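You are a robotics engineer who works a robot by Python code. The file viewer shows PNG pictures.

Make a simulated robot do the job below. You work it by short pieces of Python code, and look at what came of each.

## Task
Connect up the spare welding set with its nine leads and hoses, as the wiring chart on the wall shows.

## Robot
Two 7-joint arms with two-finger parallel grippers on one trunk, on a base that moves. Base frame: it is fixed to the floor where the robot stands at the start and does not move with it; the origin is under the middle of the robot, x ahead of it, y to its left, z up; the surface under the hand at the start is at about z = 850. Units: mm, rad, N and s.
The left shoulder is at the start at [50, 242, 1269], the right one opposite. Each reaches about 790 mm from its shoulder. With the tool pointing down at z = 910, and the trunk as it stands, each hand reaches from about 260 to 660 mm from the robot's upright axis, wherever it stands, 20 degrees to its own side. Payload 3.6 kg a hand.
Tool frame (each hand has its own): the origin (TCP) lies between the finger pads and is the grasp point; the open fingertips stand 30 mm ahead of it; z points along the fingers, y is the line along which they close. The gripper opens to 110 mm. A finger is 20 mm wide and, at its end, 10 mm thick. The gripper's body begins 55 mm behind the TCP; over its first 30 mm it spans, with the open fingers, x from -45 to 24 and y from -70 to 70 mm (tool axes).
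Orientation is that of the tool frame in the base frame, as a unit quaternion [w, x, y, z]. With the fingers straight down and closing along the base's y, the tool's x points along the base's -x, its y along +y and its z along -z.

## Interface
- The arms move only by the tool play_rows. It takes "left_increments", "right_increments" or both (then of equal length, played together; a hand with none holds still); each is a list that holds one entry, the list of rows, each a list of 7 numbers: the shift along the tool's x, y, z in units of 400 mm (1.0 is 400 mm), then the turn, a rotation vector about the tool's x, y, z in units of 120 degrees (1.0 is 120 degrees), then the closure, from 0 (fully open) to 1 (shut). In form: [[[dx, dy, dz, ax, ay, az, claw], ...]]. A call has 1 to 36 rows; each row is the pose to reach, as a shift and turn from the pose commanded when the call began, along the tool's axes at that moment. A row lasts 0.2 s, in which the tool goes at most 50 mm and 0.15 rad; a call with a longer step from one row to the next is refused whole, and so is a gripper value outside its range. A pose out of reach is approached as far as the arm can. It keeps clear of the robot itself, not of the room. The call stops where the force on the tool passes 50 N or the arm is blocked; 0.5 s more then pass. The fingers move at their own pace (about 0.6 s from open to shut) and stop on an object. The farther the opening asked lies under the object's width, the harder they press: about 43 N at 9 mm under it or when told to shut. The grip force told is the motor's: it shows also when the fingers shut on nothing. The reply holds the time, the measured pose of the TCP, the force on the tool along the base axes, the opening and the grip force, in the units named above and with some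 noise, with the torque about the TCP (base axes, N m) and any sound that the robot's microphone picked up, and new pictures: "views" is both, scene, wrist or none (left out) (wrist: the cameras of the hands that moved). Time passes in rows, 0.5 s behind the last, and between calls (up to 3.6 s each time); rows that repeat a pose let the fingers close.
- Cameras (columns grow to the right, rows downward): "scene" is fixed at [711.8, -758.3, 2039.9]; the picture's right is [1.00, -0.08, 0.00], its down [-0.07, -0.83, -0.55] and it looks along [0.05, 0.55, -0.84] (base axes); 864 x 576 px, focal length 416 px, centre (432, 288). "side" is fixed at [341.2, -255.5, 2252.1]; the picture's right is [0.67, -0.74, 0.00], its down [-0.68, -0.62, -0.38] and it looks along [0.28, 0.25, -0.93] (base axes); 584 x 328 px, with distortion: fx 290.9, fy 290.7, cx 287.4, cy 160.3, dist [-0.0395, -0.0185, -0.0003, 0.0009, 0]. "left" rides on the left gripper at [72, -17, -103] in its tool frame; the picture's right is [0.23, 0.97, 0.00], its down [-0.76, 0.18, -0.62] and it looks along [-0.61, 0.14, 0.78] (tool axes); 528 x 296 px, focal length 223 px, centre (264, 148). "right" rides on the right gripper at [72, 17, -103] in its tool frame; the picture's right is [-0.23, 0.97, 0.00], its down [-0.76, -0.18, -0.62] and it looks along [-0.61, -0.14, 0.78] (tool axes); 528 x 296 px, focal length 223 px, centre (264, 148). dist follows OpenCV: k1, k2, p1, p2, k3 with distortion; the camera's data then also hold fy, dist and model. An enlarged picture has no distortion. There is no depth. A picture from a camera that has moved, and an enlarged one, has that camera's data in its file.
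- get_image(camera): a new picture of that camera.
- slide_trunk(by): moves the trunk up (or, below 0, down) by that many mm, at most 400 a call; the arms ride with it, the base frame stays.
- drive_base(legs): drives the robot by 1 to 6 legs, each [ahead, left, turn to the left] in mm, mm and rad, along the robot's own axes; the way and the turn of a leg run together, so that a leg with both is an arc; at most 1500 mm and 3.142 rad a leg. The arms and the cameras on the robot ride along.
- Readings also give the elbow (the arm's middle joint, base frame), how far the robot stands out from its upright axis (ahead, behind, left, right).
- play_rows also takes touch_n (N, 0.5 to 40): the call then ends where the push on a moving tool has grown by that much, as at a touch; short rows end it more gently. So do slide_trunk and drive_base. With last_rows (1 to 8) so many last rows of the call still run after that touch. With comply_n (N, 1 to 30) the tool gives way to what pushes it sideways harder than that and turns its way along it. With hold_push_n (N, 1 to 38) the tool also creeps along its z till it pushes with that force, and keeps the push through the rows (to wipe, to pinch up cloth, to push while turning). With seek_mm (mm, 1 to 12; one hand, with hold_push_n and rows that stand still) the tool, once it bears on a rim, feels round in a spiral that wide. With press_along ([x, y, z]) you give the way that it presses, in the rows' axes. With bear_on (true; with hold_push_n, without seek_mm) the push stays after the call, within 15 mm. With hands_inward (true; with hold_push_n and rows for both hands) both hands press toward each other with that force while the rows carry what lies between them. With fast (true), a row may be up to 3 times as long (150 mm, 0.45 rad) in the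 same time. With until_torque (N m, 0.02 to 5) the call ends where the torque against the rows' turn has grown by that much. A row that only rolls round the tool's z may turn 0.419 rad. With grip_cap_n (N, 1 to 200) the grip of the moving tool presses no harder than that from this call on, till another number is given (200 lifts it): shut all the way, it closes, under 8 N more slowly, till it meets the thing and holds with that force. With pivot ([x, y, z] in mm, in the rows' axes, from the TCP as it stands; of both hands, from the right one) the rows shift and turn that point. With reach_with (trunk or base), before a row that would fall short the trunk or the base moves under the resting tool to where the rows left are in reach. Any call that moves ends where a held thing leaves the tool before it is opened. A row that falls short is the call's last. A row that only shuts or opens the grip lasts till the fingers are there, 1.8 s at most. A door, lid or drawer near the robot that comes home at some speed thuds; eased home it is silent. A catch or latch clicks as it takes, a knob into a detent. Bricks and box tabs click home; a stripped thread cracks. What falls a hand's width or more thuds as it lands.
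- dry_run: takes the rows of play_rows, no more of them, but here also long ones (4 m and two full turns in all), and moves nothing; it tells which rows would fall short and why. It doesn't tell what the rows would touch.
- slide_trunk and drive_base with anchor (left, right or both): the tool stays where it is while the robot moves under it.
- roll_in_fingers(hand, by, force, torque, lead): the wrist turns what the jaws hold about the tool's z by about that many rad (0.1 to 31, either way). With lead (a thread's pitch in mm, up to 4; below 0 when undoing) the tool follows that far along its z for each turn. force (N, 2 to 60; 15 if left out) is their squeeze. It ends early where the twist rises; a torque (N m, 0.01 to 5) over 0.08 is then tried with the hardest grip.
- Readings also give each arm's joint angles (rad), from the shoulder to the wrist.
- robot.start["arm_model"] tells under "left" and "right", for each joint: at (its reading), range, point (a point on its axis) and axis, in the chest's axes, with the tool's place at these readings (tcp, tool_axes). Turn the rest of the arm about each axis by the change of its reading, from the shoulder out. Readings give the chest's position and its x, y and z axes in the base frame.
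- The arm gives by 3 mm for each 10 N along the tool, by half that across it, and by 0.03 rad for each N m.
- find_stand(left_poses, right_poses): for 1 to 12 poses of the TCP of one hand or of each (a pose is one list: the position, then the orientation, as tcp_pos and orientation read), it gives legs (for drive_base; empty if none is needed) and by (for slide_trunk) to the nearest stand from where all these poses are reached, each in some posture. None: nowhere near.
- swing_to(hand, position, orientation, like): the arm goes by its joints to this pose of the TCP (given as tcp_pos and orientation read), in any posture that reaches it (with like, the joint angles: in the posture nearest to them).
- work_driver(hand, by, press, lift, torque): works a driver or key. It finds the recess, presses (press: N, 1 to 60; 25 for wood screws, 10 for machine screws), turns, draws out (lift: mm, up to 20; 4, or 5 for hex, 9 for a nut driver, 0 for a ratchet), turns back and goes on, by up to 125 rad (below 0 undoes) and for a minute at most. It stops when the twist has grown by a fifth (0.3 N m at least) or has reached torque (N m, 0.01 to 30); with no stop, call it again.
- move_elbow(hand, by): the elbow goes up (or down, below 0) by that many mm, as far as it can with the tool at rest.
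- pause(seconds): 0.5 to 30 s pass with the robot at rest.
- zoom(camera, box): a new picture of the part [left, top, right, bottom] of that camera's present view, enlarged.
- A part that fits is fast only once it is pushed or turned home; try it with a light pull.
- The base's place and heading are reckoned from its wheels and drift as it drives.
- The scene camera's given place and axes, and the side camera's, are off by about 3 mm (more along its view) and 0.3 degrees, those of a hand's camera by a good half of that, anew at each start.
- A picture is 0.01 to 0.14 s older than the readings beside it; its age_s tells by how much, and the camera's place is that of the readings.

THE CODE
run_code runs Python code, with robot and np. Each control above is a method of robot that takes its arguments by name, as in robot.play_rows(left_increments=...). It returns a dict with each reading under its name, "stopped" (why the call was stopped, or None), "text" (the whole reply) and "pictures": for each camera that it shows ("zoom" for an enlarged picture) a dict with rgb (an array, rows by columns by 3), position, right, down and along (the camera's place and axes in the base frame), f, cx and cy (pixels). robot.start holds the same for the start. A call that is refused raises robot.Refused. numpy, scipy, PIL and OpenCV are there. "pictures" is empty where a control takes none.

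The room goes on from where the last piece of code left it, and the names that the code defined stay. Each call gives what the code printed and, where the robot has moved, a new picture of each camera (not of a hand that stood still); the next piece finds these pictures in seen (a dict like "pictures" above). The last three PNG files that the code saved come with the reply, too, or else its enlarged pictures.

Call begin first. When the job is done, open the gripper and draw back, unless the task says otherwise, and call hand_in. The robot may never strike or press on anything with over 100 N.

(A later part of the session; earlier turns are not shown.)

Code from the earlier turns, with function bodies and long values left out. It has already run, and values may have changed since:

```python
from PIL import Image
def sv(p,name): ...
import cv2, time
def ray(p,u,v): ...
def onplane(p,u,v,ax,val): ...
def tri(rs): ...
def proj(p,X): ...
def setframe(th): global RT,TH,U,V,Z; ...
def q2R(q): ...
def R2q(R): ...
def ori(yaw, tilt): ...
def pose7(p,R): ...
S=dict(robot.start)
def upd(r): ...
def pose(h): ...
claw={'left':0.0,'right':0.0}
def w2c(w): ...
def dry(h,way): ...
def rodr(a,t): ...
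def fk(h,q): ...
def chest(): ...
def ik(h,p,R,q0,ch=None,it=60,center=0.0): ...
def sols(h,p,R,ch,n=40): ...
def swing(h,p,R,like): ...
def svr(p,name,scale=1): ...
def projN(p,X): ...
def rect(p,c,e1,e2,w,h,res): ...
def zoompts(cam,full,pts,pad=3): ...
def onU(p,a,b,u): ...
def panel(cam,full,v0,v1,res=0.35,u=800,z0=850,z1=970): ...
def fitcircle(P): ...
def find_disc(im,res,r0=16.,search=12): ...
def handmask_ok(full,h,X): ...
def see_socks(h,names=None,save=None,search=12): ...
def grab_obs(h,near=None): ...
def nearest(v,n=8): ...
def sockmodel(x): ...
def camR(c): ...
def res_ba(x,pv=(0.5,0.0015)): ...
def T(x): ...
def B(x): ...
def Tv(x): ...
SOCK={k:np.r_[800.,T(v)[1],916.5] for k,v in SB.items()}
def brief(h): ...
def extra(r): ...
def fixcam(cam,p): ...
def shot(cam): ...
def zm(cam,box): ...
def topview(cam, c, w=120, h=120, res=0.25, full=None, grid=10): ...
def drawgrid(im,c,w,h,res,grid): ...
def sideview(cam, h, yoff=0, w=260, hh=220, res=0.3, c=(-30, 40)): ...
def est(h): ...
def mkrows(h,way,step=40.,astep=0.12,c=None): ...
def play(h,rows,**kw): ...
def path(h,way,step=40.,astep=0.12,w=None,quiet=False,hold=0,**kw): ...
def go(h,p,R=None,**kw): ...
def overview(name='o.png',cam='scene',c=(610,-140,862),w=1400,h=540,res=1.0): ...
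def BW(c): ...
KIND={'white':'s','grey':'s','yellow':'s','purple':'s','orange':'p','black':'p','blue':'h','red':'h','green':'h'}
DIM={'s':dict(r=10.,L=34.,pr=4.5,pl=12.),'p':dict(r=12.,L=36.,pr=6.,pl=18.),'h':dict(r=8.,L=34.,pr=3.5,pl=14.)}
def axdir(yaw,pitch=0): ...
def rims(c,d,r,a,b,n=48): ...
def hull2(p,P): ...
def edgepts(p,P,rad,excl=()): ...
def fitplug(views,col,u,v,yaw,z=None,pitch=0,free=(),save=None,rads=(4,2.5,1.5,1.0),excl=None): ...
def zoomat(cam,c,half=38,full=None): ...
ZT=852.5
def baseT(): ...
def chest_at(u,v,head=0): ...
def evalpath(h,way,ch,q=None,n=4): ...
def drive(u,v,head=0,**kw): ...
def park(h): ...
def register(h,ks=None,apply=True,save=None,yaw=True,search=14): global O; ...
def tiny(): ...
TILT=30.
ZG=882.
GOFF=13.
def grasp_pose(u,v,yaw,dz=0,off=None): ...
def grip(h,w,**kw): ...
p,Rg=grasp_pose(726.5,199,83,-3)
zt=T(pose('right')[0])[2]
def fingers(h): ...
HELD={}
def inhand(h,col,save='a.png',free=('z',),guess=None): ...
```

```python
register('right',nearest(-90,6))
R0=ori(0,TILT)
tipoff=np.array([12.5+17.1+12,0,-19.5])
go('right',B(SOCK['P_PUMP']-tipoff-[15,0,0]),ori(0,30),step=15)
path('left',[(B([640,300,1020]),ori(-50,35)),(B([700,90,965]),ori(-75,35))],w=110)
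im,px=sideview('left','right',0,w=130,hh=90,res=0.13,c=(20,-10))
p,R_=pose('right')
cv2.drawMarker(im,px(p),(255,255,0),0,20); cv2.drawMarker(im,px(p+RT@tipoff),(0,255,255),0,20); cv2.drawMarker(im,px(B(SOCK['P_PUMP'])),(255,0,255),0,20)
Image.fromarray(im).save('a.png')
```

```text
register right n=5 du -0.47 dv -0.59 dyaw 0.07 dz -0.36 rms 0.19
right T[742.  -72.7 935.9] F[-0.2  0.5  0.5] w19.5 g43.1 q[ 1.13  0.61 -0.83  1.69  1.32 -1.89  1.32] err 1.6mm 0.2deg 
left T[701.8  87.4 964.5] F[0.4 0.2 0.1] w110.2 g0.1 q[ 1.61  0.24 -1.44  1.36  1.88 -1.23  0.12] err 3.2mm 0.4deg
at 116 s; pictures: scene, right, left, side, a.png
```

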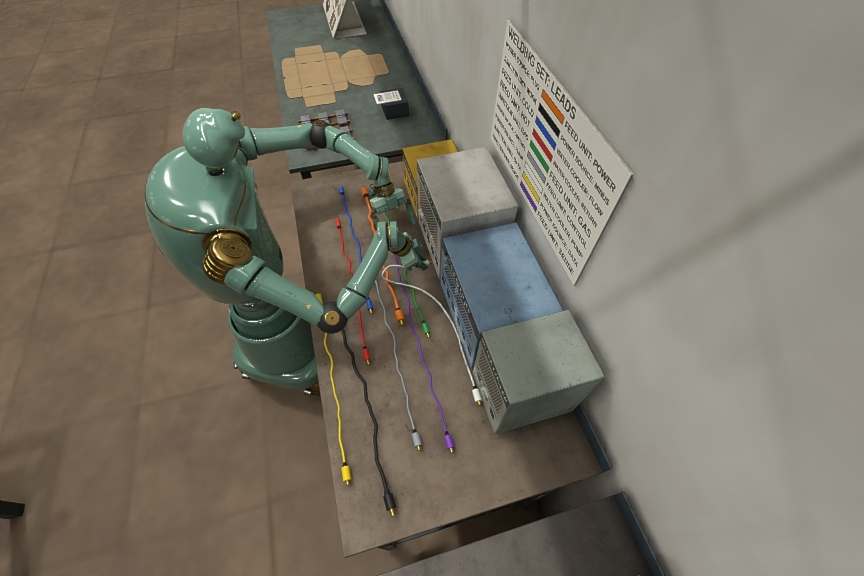

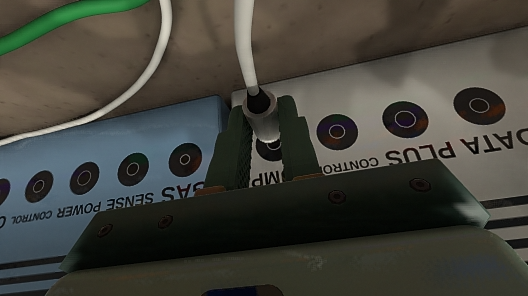

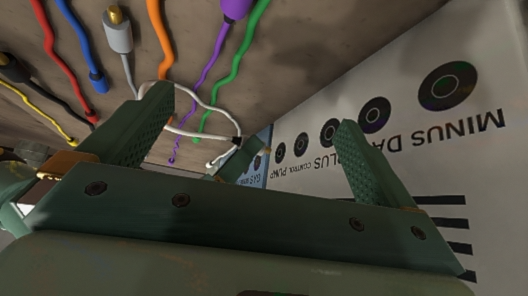

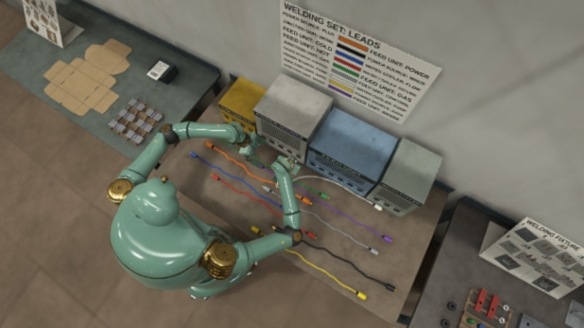

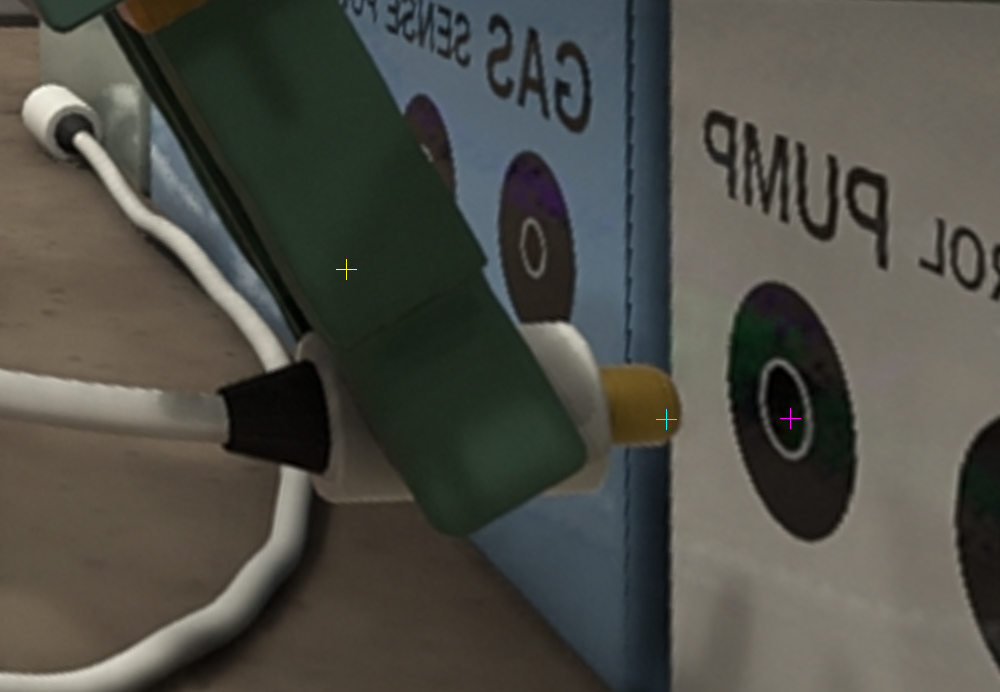

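```python
tipoff=np.array([42.3,0,-18.9])
def tipT(h): 
    p,R_=pose(h); return T(p+R_@(ori(0,TILT).T@(RT@tipoff)))
tg=SOCK['P_PUMP']-tipoff
go('right',B(tg-[5,0,0]),ori(0,30),step=4); print(tipT('right'))
r=go('right',B(tg+[14,0,0]),ori(0,30),step=1.2,touch_n=6); print(tipT('right'),S['right_wrist_torque'])
r=upd(robot.pause(seconds=0.6)); print(brief('right'),extra(r))
im,px=sideview('left','right',0,w=130,hh=90,res=0.13,c=(20,-10)); Image.fromarray(im).save('a.png')
```

```text
right T[752.7 -73.3 934.7] F[-0.1  0.3  0.1] w19.5 g43.2 q[ 1.14  0.58 -0.81  1.65  1.31 -1.88  1.29] err 0.7mm 0.2deg 
[795.012 -73.217 915.847]
right T[766.5 -73.5 935.6] F[-0.5 -0.5  1.5] w19.5 g43.1 q[ 1.16  0.56 -0.81  1.58  1.3  -1.85  1.24] err 5.2mm 0.2deg stopped in row 13 (right hand): the force on the tool changed by as much as was asked; the commanded pose now lies on the row's line, as far along as the tool got
[808.784 -73.378 916.584] [-0.02, 0.0, 0.0]
right T[766.6 -73.3 935.6] F[0.2 2.6 2.2] w19.5 g43.2 q[ 1.16  0.56 -0.81  1.58  1.29 -1.85  1.25]
at 121 s; pictures: scene, right, side, a.png
```

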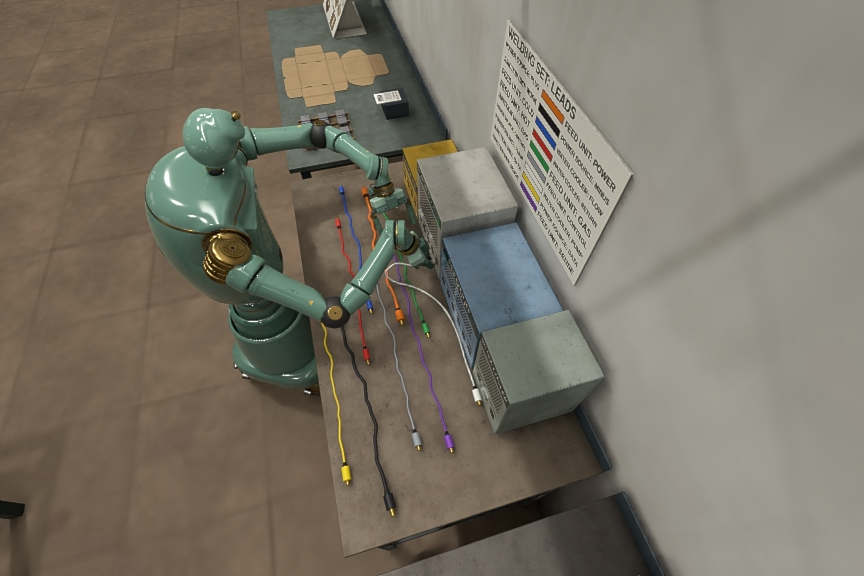

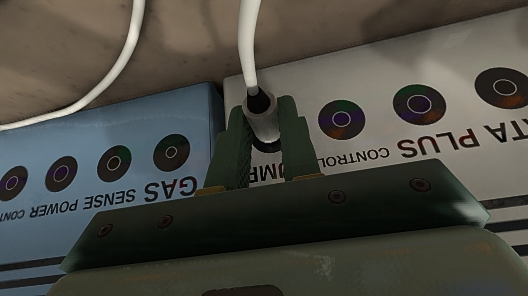

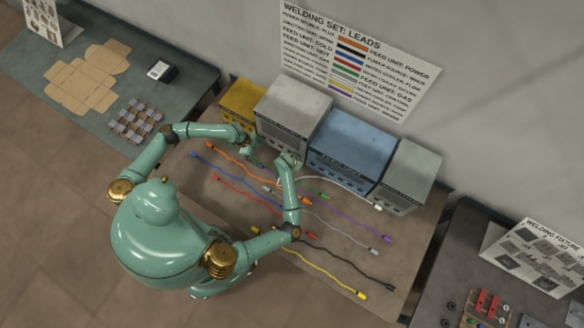

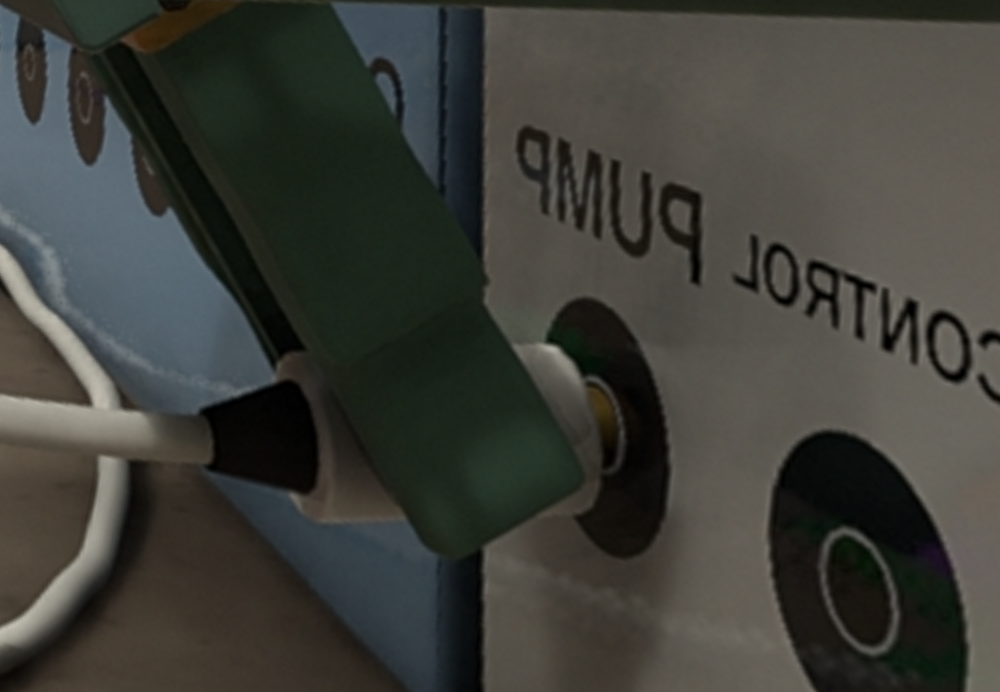

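```python
p0=T(pose('right')[0])
r=go('right',B([tg[0]+19,p0[1],p0[2]-0.3]),ori(0,30),step=0.8,touch_n=20); print(tipT('right'),S['right_wrist_torque'])
print(r['text'])
im,px=sideview('left','right',0,w=130,hh=90,res=0.13,c=(20,-10)); Image.fromarray(im).save('a.png')
```

```text
right T[771.  -72.8 935.8] F[-12.2   2.    1.8] w19.5 g43.2 q[ 1.17  0.54 -0.81  1.54  1.3  -1.85  1.23] err 5.8mm 0.7deg heard: snap
[813.051 -72.842 916.413] [0.03, 0.28, 0.07]
t: 123.3
left_tcp_pos: [666.7, 225.0, 965.9]
left_orientation: [0.256, 0.503, 0.811, -0.157]
left_ft_force: [-1.0, 0.4, -0.6]
left_wrist_torque: [0.0, -0.02, 0.03]
left_grip_width: 110.2
left_grip_force: 0.0
left_joint angles: [1.604, 0.239, -1.436, 1.365, 1.871, -1.223, 0.122]
left_elbow: [421.9, 535.5, 1107.2]
right_tcp_pos: [768.6, 80.4, 935.8]
right_orientation: [0.252, -0.096, 0.963, 0.026]
right_ft_force: [-12.4, -0.5, 1.8]
right_wrist_torque: [0.03, 0.28, 0.07]
right_grip_width: 19.5
right_grip_force: 43.2
right_joint angles: [1.171, 0.539, -0.813, 1.538, 1.297, -1.848, 1.23]
right_elbow: [484.4, -136.3, 1009.6]
right joints allow a turn about the tool's z of: [2.618, -4.189]
trunk travel left (down, up): [-265.0, 498.0]
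robot x, y, heading: [94.6, 177.9, 0.191]
stands out: [670.0, 273.0, 355.0, 463.0]
chest position: [153.6, 189.8, 1152.4]
chest axes: [[0.9664, 0.1838, -0.1794], [-0.1869, 0.9824, -0.0002], [0.1762, 0.0337, 0.9838]]
heard: snap
at 123 s; pictures: scene, right, side, a.png
```

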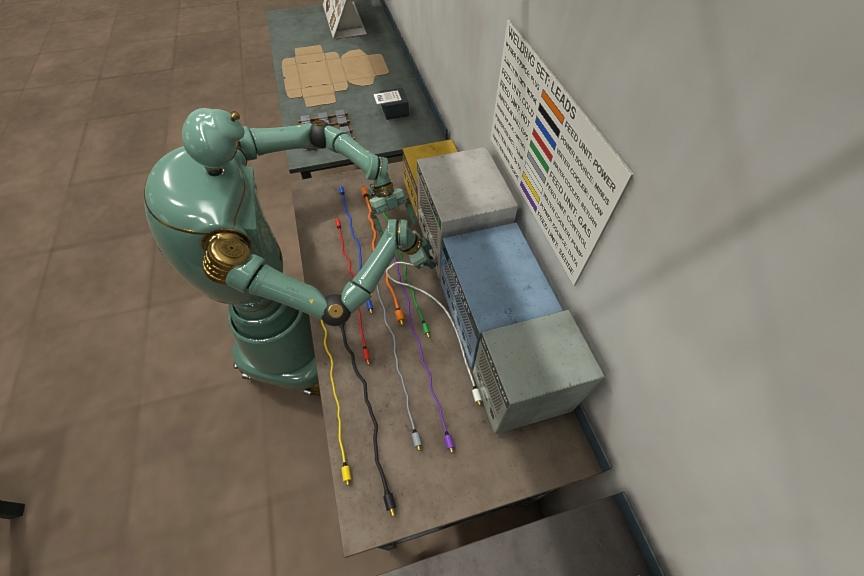

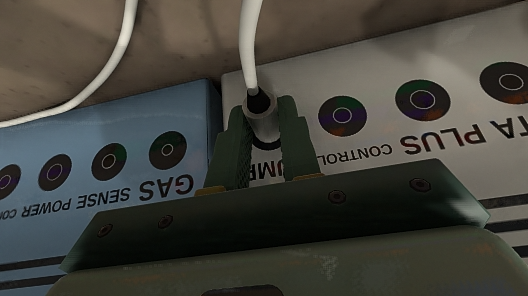

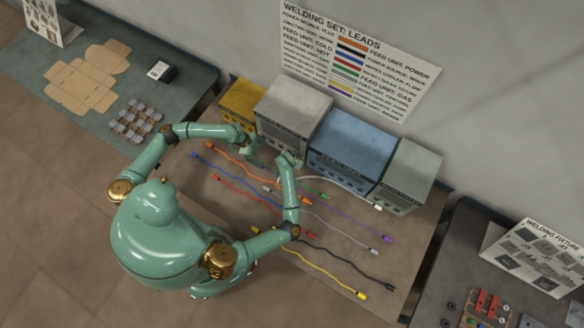

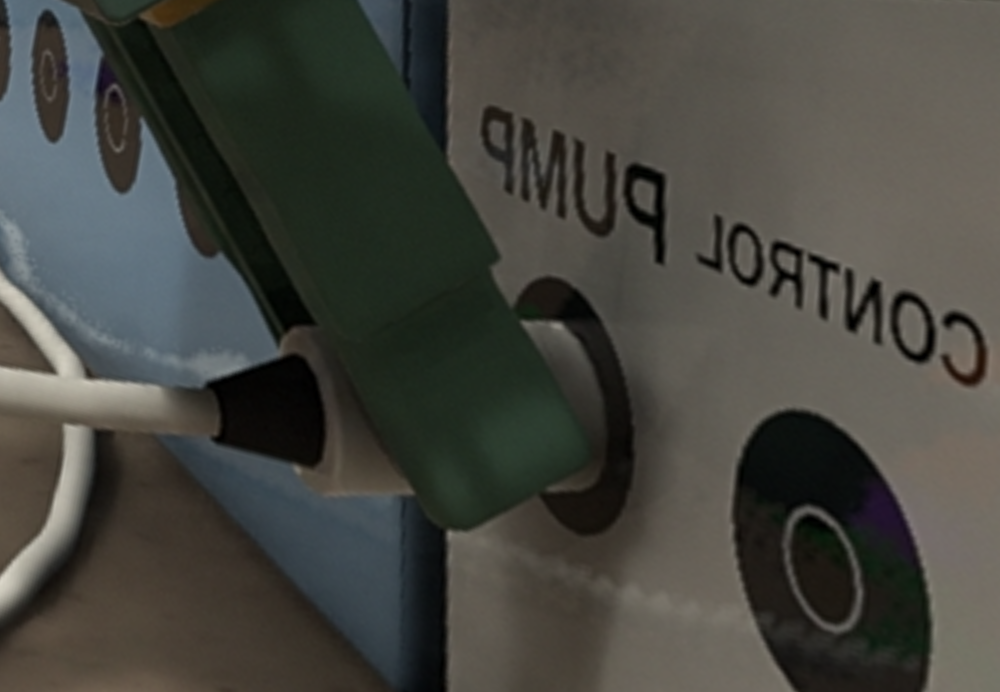

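```python
pe=T(est('right')[0]); print(pe)
r=go('right',B([767.5,pe[1],pe[2]]),ori(0,30),step=1.5,hold=3); print(tipT('right'))
r=go('right',B([771,pe[1],pe[2]]),ori(0,30),step=1.5,hold=2); print(tipT('right'))
grip('right',31)
path('right',[(B([765,pe[1],pe[2]+30]),ori(0,30)),(B([735,pe[1],pe[2]+70]),ori(0,30))],step=10)
sv(zoomat('scene',[780,-73,916],90),'b.png')
svr(zoomat('left',[780,-73,916],60),'a.png',2)
```

```text
[776.7   -73.314 935.3  ]
right T[769.3 -72.4 935. ] F[9.4 3.8 2.2] w19.5 g42.7 q[ 1.16  0.55 -0.81  1.57  1.28 -1.84  1.24] err 2.0mm 0.6deg 
[811.748 -72.62  916.422]
right T[769.3 -72.4 935.2] F[-0.1  2.   1.3] w19.5 g43.1 q[ 1.16  0.55 -0.81  1.56  1.29 -1.84  1.24] err 1.9mm 0.3deg 
[811.63  -72.537 916.353]
right T[769.5 -74.5 934.9] F[-0.2 -0.5  0.4] w31.7 g0.1 q[ 1.16  0.55 -0.81  1.56  1.29 -1.84  1.24] 
right T[ 734.9  -74.3 1004. ] F[ 0.6  0.7 -0.3] w31.7 g0.2 q[ 1.27  0.62 -0.81  1.74  1.54 -2.1   1.46] err 1.6mm 0.4deg
at 129 s; pictures: scene, right, side, b.png, a.png
```

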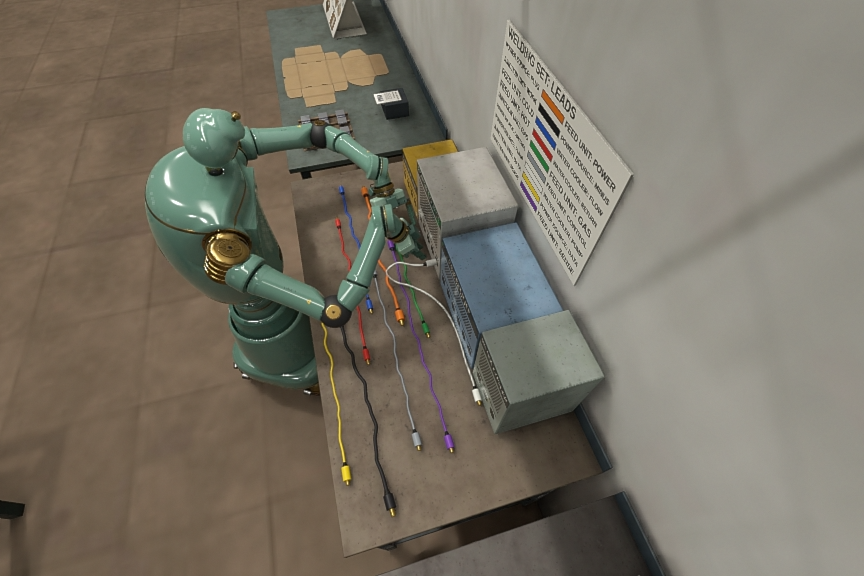

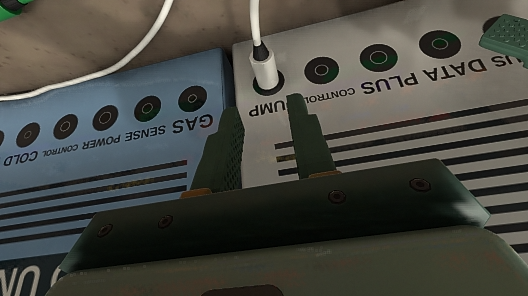

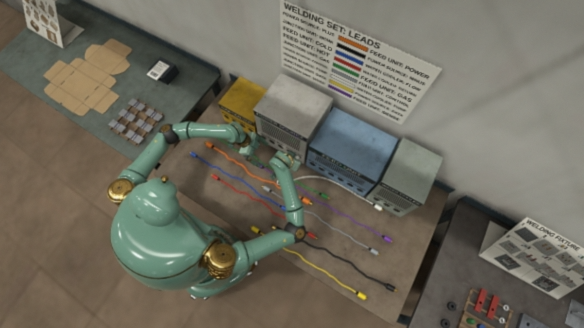

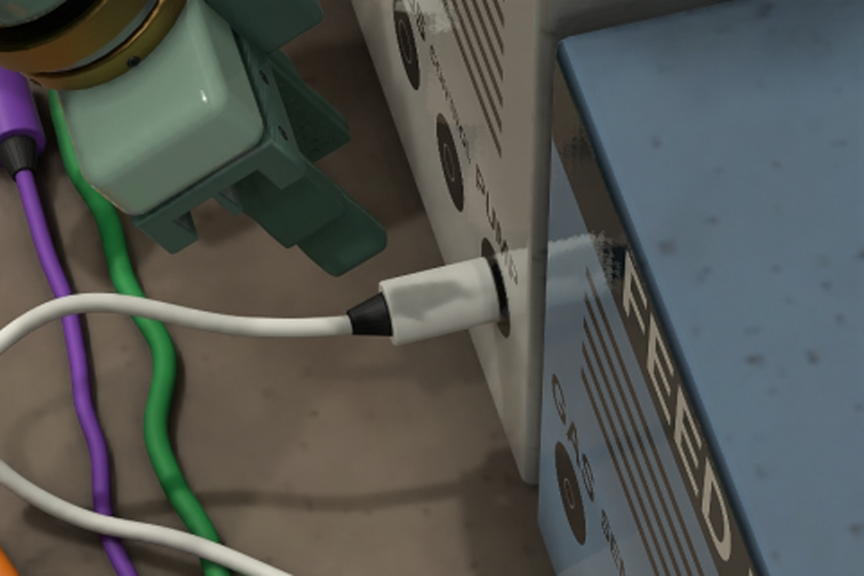

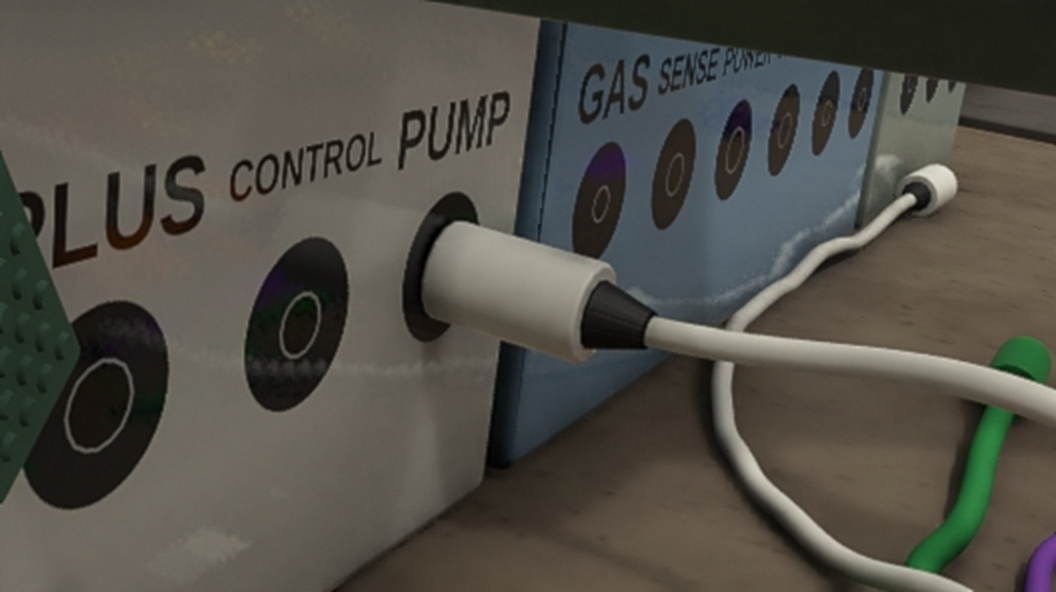

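```python
DONE={'P_PUMP':'white'}
park('right')
go('left',B([670,300,1000]),ori(-20,20),w=100,quiet=True)
go('left',B([650,400,990]),ori(0,0))
full=shot('left'); o1=zoomat('left',[634,376,865],42,full); g1=zoomat('left',[705,432,861],42,full)
im,_=topview('left',[670,400,862],200,140,0.2,full=full); Image.fromarray(im).save('c.png')
go('left',B([580,400,925]),ori(0,25))
full=shot('left'); o2=zoomat('left',[634,376,865],42,full); g2=zoomat('left',[705,432,861],42,full)
print(fitplug([o1,o2],'orange',634,376,90,free=('z','r','L'),save='a.png',rads=(6,4,2.5,1.5,1)))
print(fitplug([g1,g2],'green',705,432,80,free=('z','r','L'),save='b.png',rads=(6,4,2.5,1.5,1)))
```

```text
left T[650.9 400.3 991. ] F[ 0.2 -0.5 -0.4] w100.1 g0.1 q[ 2.03  0.81 -1.84  1.72  2.3  -1.78  1.44] err 1.4mm 0.2deg 
left T[582.3 401.4 925.5] F[-0.2  0.  -0.6] w100.1 g0.0 q[ 1.85  1.09 -1.88  2.34  1.45 -1.51  1.82] err 2.8mm 0.3deg 
(array([635.792, 370.362, 865.184,  90.022,   0.004,  12.782,  33.696]), 0.3235412417229549)
(array([708.105, 435.632, 859.598,  81.391,   0.002,   9.576,  30.649]), 0.721414725649128)
at 136 s; pictures: scene, right, left, side, c.png, a.png, b.png
```

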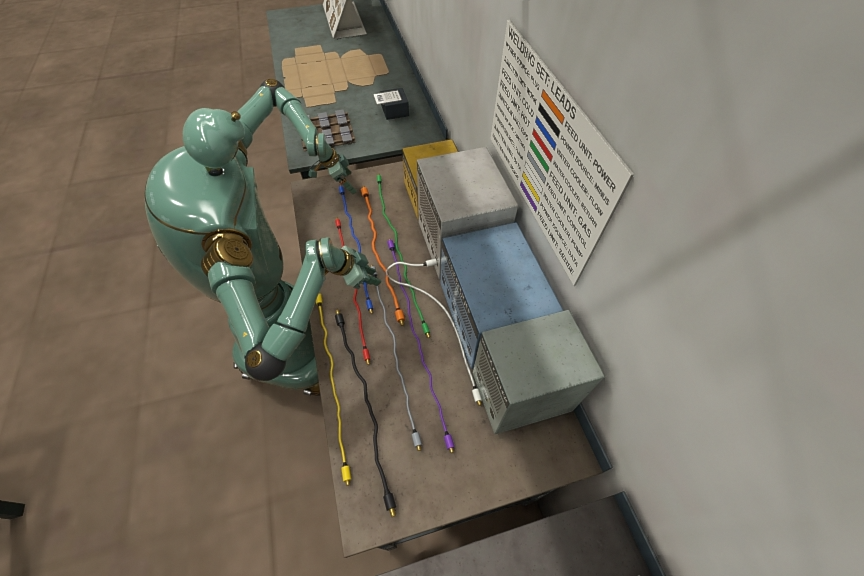

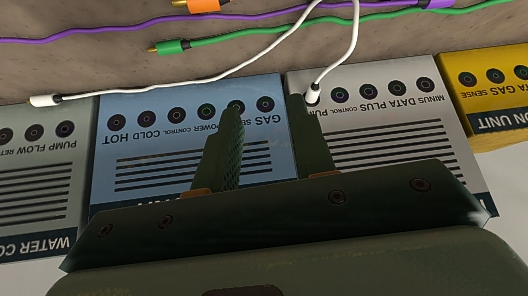

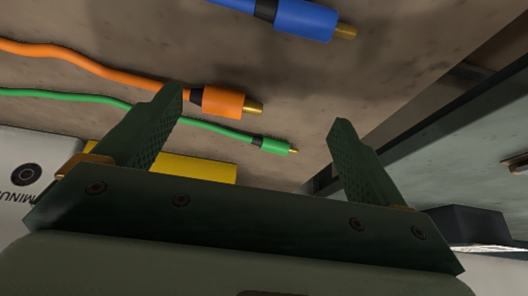

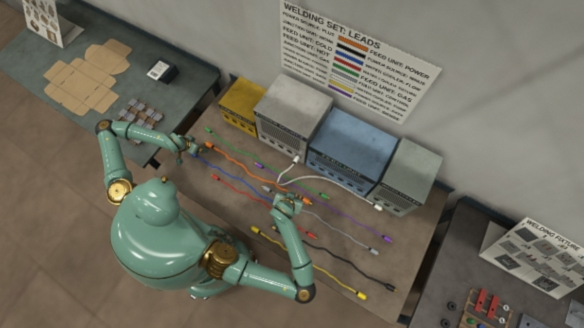

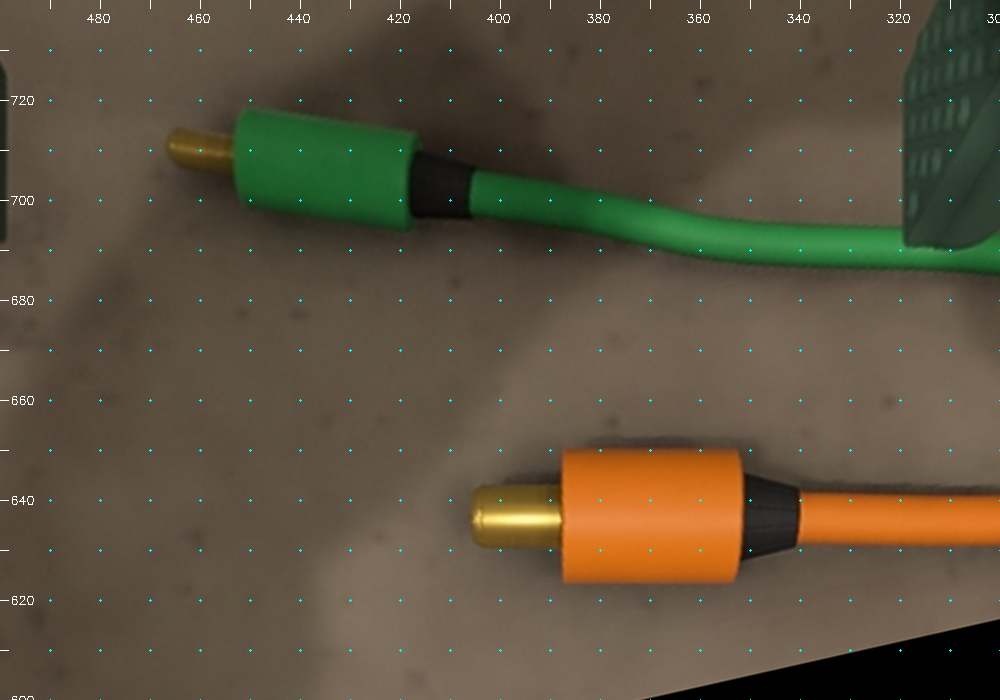

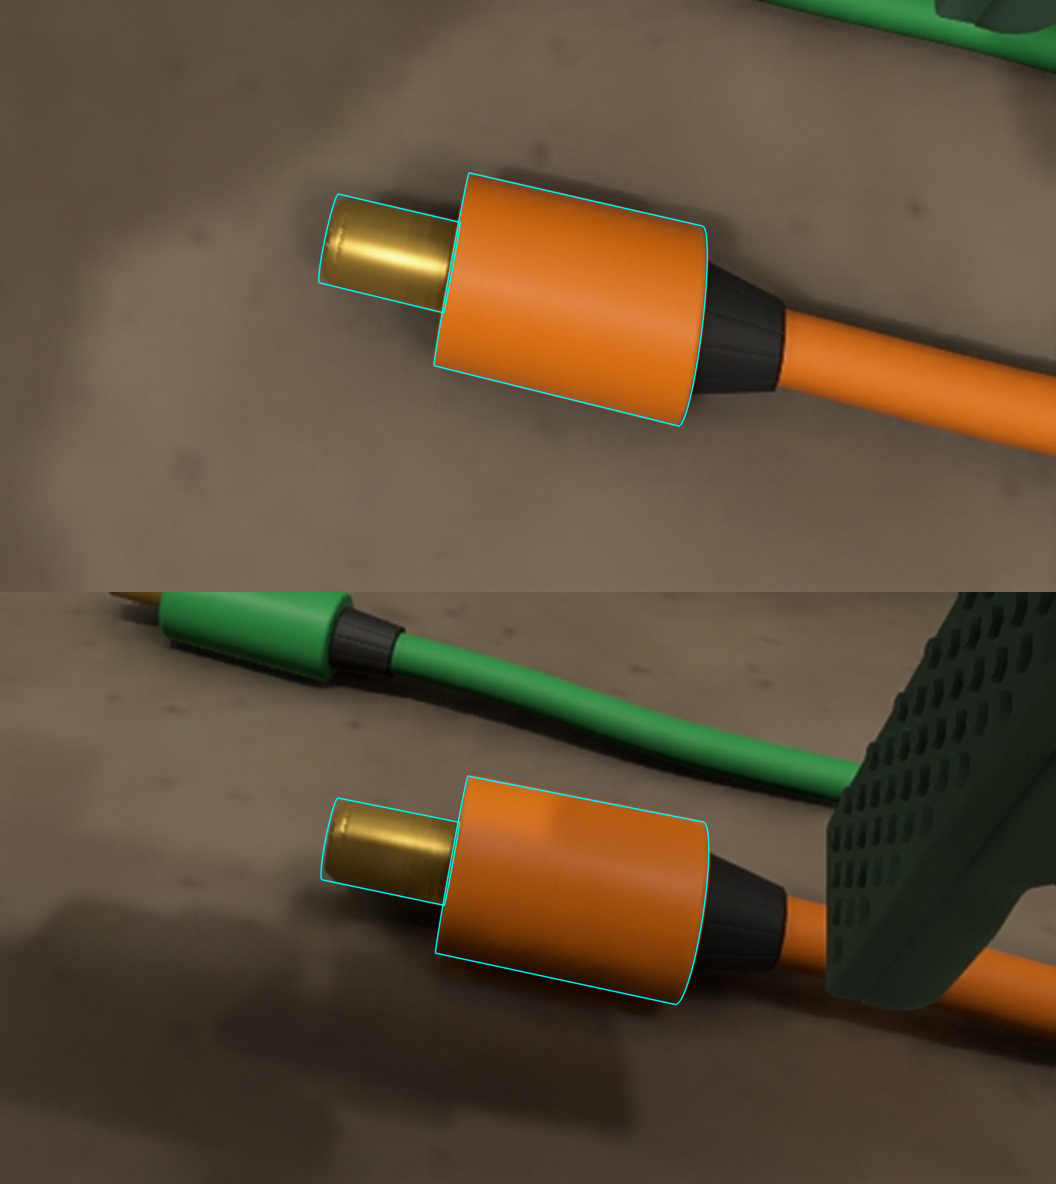

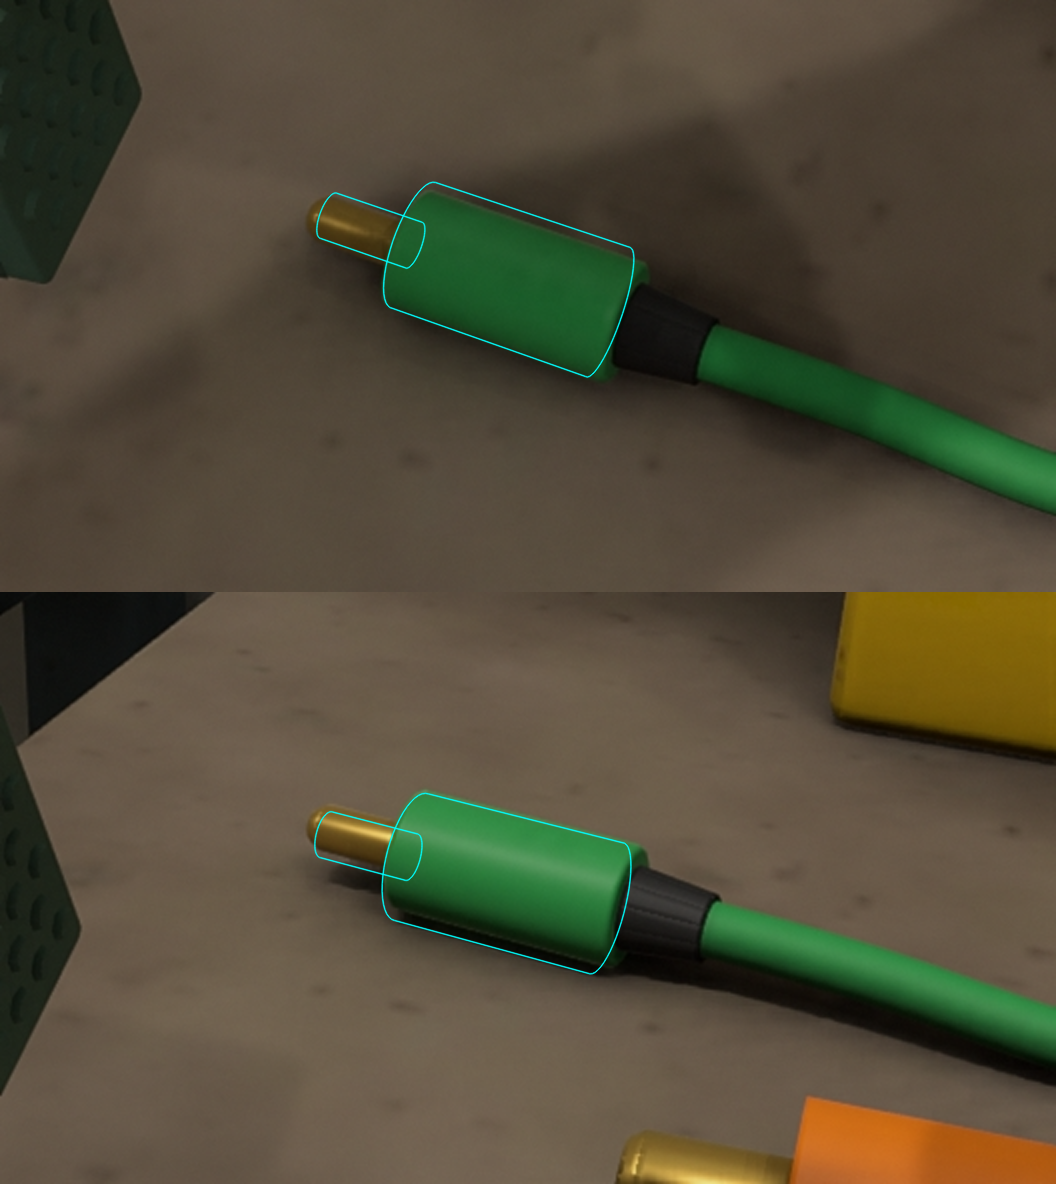

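```python
DIM['p'].update(r=12.9,L=34.,pr=6.,pl=18.); DIM['h'].update(r=8.9,L=34.,pr=3.6,pl=16.); DIM['s'].update(L=34.)
CURCOL=['white']
def edgepts(p,P,rad,excl=()):
    if CURCOL[0] in('white','grey','black'): g=np.sqrt(p['rgb'].astype(np.float32)+4)
    else: g=cv2.cvtColor(np.ascontiguousarray(p['rgb']),cv2.COLOR_RGB2LAB).astype(np.float32)*np.float32([0.25,1,1])
    g=cv2.GaussianBlur(g,(0,0),1.0)
    poly,eq=hull2(p,P); pl_=np.r_[poly,poly[:1]]; sl=np.linalg.norm(np.diff(pl_,axis=0),axis=1); cs=np.r_[0,np.cumsum(sl)]
    s=np.linspace(0,cs[-1],120,endpoint=False); i=np.searchsorted(cs,s,'right')-1
    tg=(pl_[i+1]-pl_[i])/sl[i][:,None]; pt=pl_[i]+tg*(s-cs[i])[:,None]; nr=np.c_[tg[:,1],-tg[:,0]]
    off=np.arange(-rad,rad+.01,0.5); Q=(pt[:,None]+nr[:,None]*off[None,:,None]-0.5).astype(np.float32)
    pr_=cv2.remap(g,Q[...,0],Q[...,1],cv2.INTER_LINEAR,borderMode=cv2.BORDER_REPLICATE); gr=np.linalg.norm(np.gradient(pr_,axis=1),axis=2)
    j=(gr*np.exp(-0.5*(off/rad*1.1)**2)).argmax(1); E=pt+nr*off[j][:,None]; w=gr[np.arange(len(j)),j]; w=np.minimum(1,w/np.percentile(w,50))
    H,W=g.shape[:2]; w[(E[:,0]<2)|(E[:,1]<2)|(E[:,0]>W-2)|(E[:,1]>H-2)]=0
    for X in excl:
        _,e2=hull2(p,X); w[(E@e2[:,:2].T+e2[:,2]).max(1)<3]=0
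    return E,w
CURCOL[0]='green'; print(fitplug([g1,g2],'green',707,434,80,free=('z','r','L'),rads=(4,2.5,1.5,1)))
PL={}
def locate(h,col,u,v,yaw,dyaw=None,move=True,save='a.png',w=70,dz=75,via=(),free=(),z=None,tilt=15):
    CURCOL[0]=col
    if move:
        if dyaw is None: dyaw=-np.sign(yaw)*min(35,abs(yaw))
        y2=yaw+dyaw; path(h,list(via)+[(B([u,v,ZG+dz])-axdir(y2)*25,ori(y2,tilt))],w=w,step=30,astep=0.11,quiet=True)
    vw=zoomat(h,[u,v,863],48)
    best=None
    for du,dv in((0,0),(5,0),(-5,0),(0,6),(0,-6)):
        x,e=fitplug([vw],col,u+du,v+dv,yaw,z=z,rads=(7,4,2),excl=fingers(h),free=free)
        if best is None or e<best[1]: best=(x,e)
        if e<0.4: break
    x=best[0]; x,e=fitplug([vw],col,x[0],x[1],x[3],z=z,rads=(2,1.2),save=save,excl=fingers(h),free=free)
    print('plug',col,x[:5].round(1),'rms %.2f'%e); PL[h]=(col,x); return x
TIP={}
def pick(h,gyaw=None,gap=11,lift=45,off=None):
    col,x=PL[h]; D=DIM[KIND[col]]; u,v,zp,yaw=x[:4]; gy=yaw if gyaw is None else gyaw
    w=2*D['r']+gap+abs(np.sin(np.radians(gy-yaw)))*20
    off=(GOFF if D['r']>10 else 12.) if off is None else off
    p,Rg=grasp_pose(u,v,gy,42,off); r=go(h,p,Rg,w=w,step=22,astep=0.1,quiet=True)
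    if r['stopped'] or r['err']>5: print('NOT at hover'); return False
    p,Rg=grasp_pose(u,v,gy,9,off); r=go(h,p,Rg,step=5,touch_n=4,quiet=True)
    if r['stopped']: print('early touch'); return False
    p,Rg=grasp_pose(u,v,gy,-4,off); r=go(h,p,Rg,step=1.6,touch_n=3,quiet=True)
    zt=T(pose(h)[0])[2]
    if zt>ZG+2: print('early touch',zt); return False
    p[2]=zt+1.0; go(h,p,Rg,step=2,quiet=True); grip(h,0)
    pp,RR=pose(h); zc_=ZT+D['r']-(T(pp)[2]-zt)-880.7+0.3   # axis height below TCP, from the touch
    along=(B([u,v,zp])-pp)@axdir(gy)
    TIP[h]=np.array([along+D['L']/2+D['pl'],0,zc_]); print('touch z %.1f tip'%zt,TIP[h].round(1))
    if abs(S[h+'_grip_width']-(2*D['r']-1.6))>1.6: print('ODD grip width'); return False
    REF[h]=zm(h,[205,70,325,160]) 
    if lift: go(h,pp+Z*lift,Rg,step=10,quiet=True)
    return True
REF={}
def slipview(h,name='s.png'):
    a=REF[h]['rgb'];b=zm(h,[205,70,325,160])['rgb']; a=a[::-1,::-1,:][:,110:-110];b=b[::-1,::-1,:][:,110:-110]
    im=cv2.resize(np.hstack([a,b]),None,fx=1.5,fy=1.5,interpolation=cv2.INTER_CUBIC)
    for y in range(40,im.shape[0],40): im[y,::4]=(0,255,255)
    Image.fromarray(im).save(name)
def tipT(h):
    p,R_=pose(h); return T(p+R_@(ori(0,TILT).T@(RT@TIP[h])))
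def front(h,k,back=22,up=32,via=(),reg=True,step=20):
    path(h,list(via)+[(B(SOCK[k]-TIP[h]+[-back,0,up]),ori(0,TILT))],step=step,astep=0.09,quiet=True)
    if reg: register(h,[n for n in nearest(SOCK[k][1],7) if n not in DONE])
def enter(h,k,d=(0,0)):
    D=DIM[KIND[PL[h][0]]]; Rg=ori(0,TILT); tg=SOCK[k]-TIP[h]+[0,d[0],d[1]]
    go(h,B(tg-[16,0,0]),Rg,step=10,quiet=True); go(h,B(tg-[5,0,0]),Rg,step=4,quiet=True)
    e=tipT(h)-SOCK[k]-[0,d[0],d[1]]; print('before',e.round(1))
    r=go(h,B(tg+[D['pl']+1,0,0]),Rg,step=1.2,touch_n=7); dep=tipT(h)[0]-800; print('depth %.1f of %.0f'%(dep,D['pl']),(tipT(h)-SOCK[k]).round(1))
    return dep,r
def home(h,k,fmax=22,over=8):
    D=DIM[KIND[PL[h][0]]]; Rg=ori(0,TILT); tg=SOCK[k]-TIP[h]; p0=T(pose(h)[0])
    r=go(h,B([tg[0]+D['pl']+over,p0[1],p0[2]-0.3]),Rg,step=0.8,touch_n=fmax); print('depth %.1f of %.0f'%(tipT(h)[0]-800,D['pl']))
    return 'snap' in r['text'] or 'click' in r['text']
def tug(h):
    Rg=ori(0,TILT); pm=T(pose(h)[0]); F=Tv(S[h+'_ft_force']); pe=T(est(h)[0]); u0=pm[0]+F[0]*0.1; d0=tipT(h)[0]
    go(h,B([u0-1.0,pe[1],pe[2]]),Rg,step=1.5,hold=2,quiet=True); F1=Tv(S[h+'_ft_force'])[0]; uc=u0-1.0
    for i in range(3):
        if F1>3.5: break
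        uc-=1.2; go(h,B([uc,pe[1],pe[2]]),Rg,step=1.5,hold=2,quiet=True); F1=Tv(S[h+'_ft_force'])[0]
    print('pull %.1f N, depth %.1f (pushed %.1f)'%(F1,tipT(h)[0]-800,d0-800))
    go(h,B([uc+F1*0.4+0.5,pe[1],pe[2]]),Rg,step=1.5,hold=1,quiet=True)
    return F1>3.5
def letgo(h,k,up=70):
    col=PL[h][0]; D=DIM[KIND[col]]; grip(h,2*D['r']+8); pe=T(est(h)[0]); Rg=ori(0,TILT)
    path(h,[(B(pe+[-3,0,30]),Rg),(B(pe+[-35,0,up]),Rg)],step=10,quiet=True); DONE[k]=col
def plug(h,k,d=(0,0)):
    dep,r=enter(h,k,d)
    if dep<4.5: print('NOT entered'); return False
    s=('snap' in r['text']); s=home(h,k) or s
    if not s: print('NO snap'); return False
    if not tug(h): print('does NOT hold'); return False
    letgo(h,k); return True
park('left')
x=locate('right','purple',673,83,90,via=[(B([600,0,1040]),ori(30,25))],dz=85)
```

```text
(array([706.162, 435.213, 861.782,  81.276,   0.001,   8.81 ,  30.69 ]), 0.3785743381999475)
plug purple [673.1  83.1 863.   89.4  -0. ] rms 0.56
at 140 s; pictures: scene, right, left, side, a.png
```

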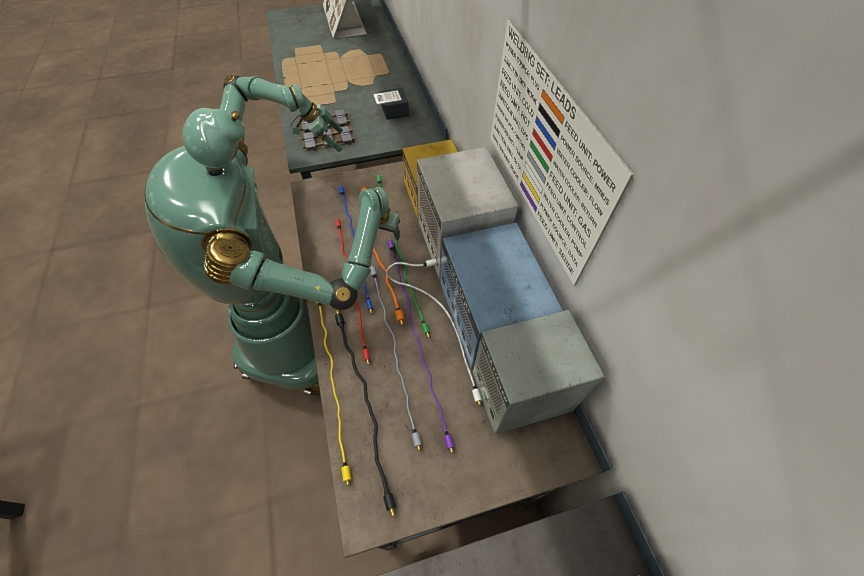

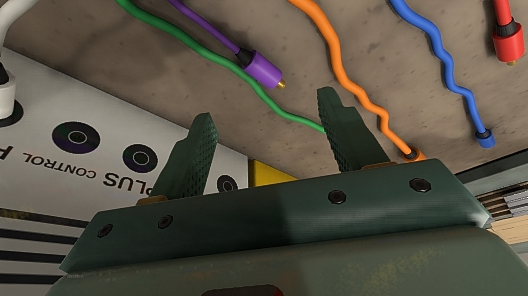

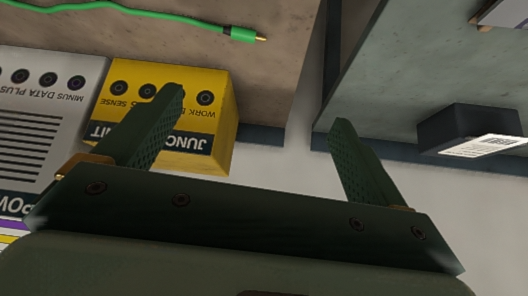

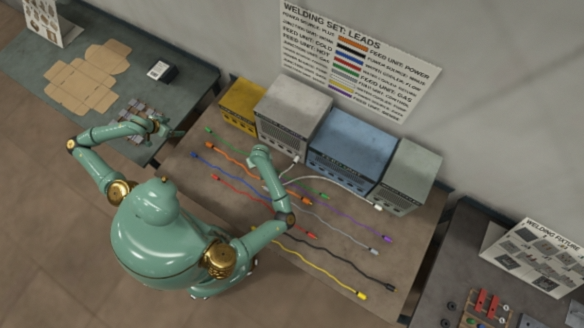

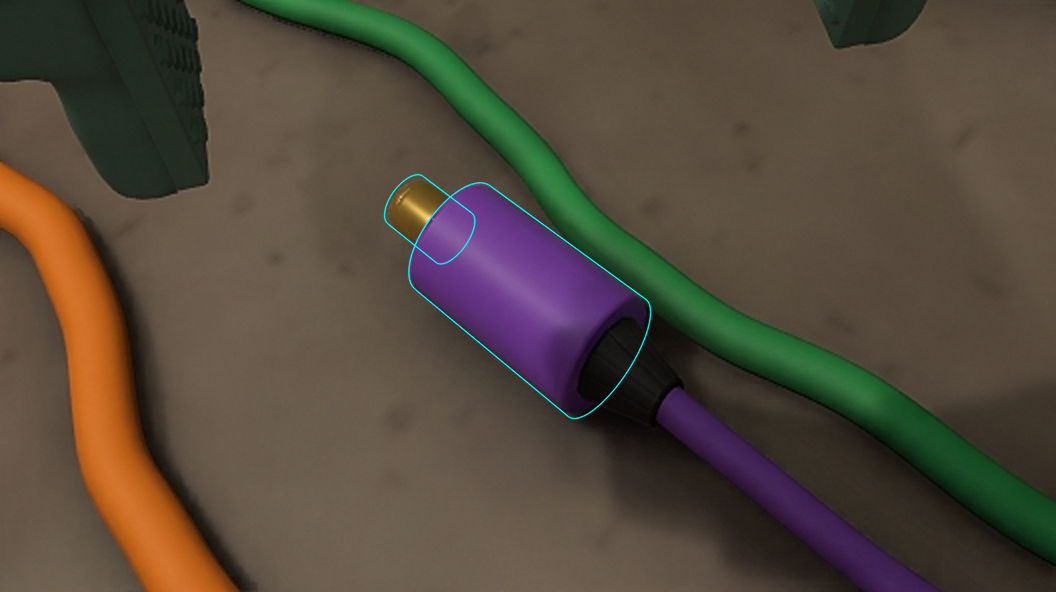

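```python
im,_=topview('right',[680,90,858],200,110,0.2); Image.fromarray(im).save('a.png')
```

```text
at 140 s; pictures: a.png
```

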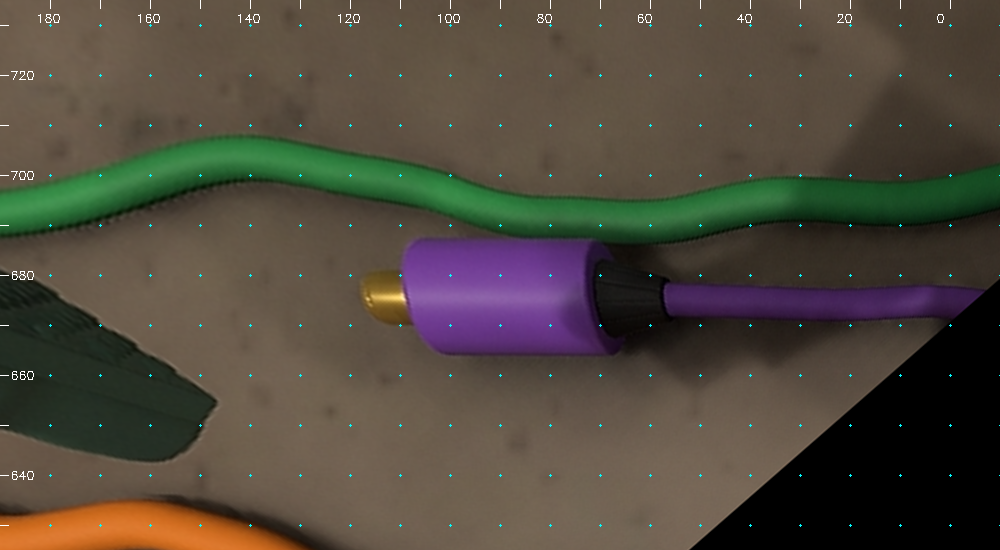

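```python
def nudge(h,pts,yaw,tilt=30,zf=882.3,hover=40,touch=8):
    # pts: places (u,v) of the shut fingers' lowest edge
    Rg=ori(yaw,tilt); d=axdir(yaw); P=[B([a,b,zf])-d*6 for a,b in pts]
    r=go(h,P[0]+Z*hover,Rg,w=0,step=25,astep=0.1,quiet=True,hold=2)
    if r['err']>5: return False
    r=go(h,P[0],Rg,step=4,touch_n=3,quiet=True)
    if r['stopped'] and T(pose(h)[0])[2]>zf+1.5: go(h,P[0]+Z*hover,Rg,step=10); return False
    r=path(h,[(p,Rg) for p in P[1:]],step=5,touch_n=touch,quiet=True)
    pe=pose(h)[0]; bk=(P[-2]-P[-1]);bk/=np.linalg.norm(bk)
    path(h,[(pe+bk*4+Z*3,Rg),(pe+bk*5+Z*hover,Rg)],step=10,quiet=True); return not r['stopped']
print(nudge('right',[(682,127),(708,123)],85))
x=locate('right','purple',673,83,90,dz=85)
im,_=topview('right',[680,90,858],200,110,0.2); Image.fromarray(im).save('b.png')
```

```text
True
plug purple [672.8  81.8 863.   89.4  -0. ] rms 0.59
at 149 s; pictures: scene, side, a.png, b.png
```

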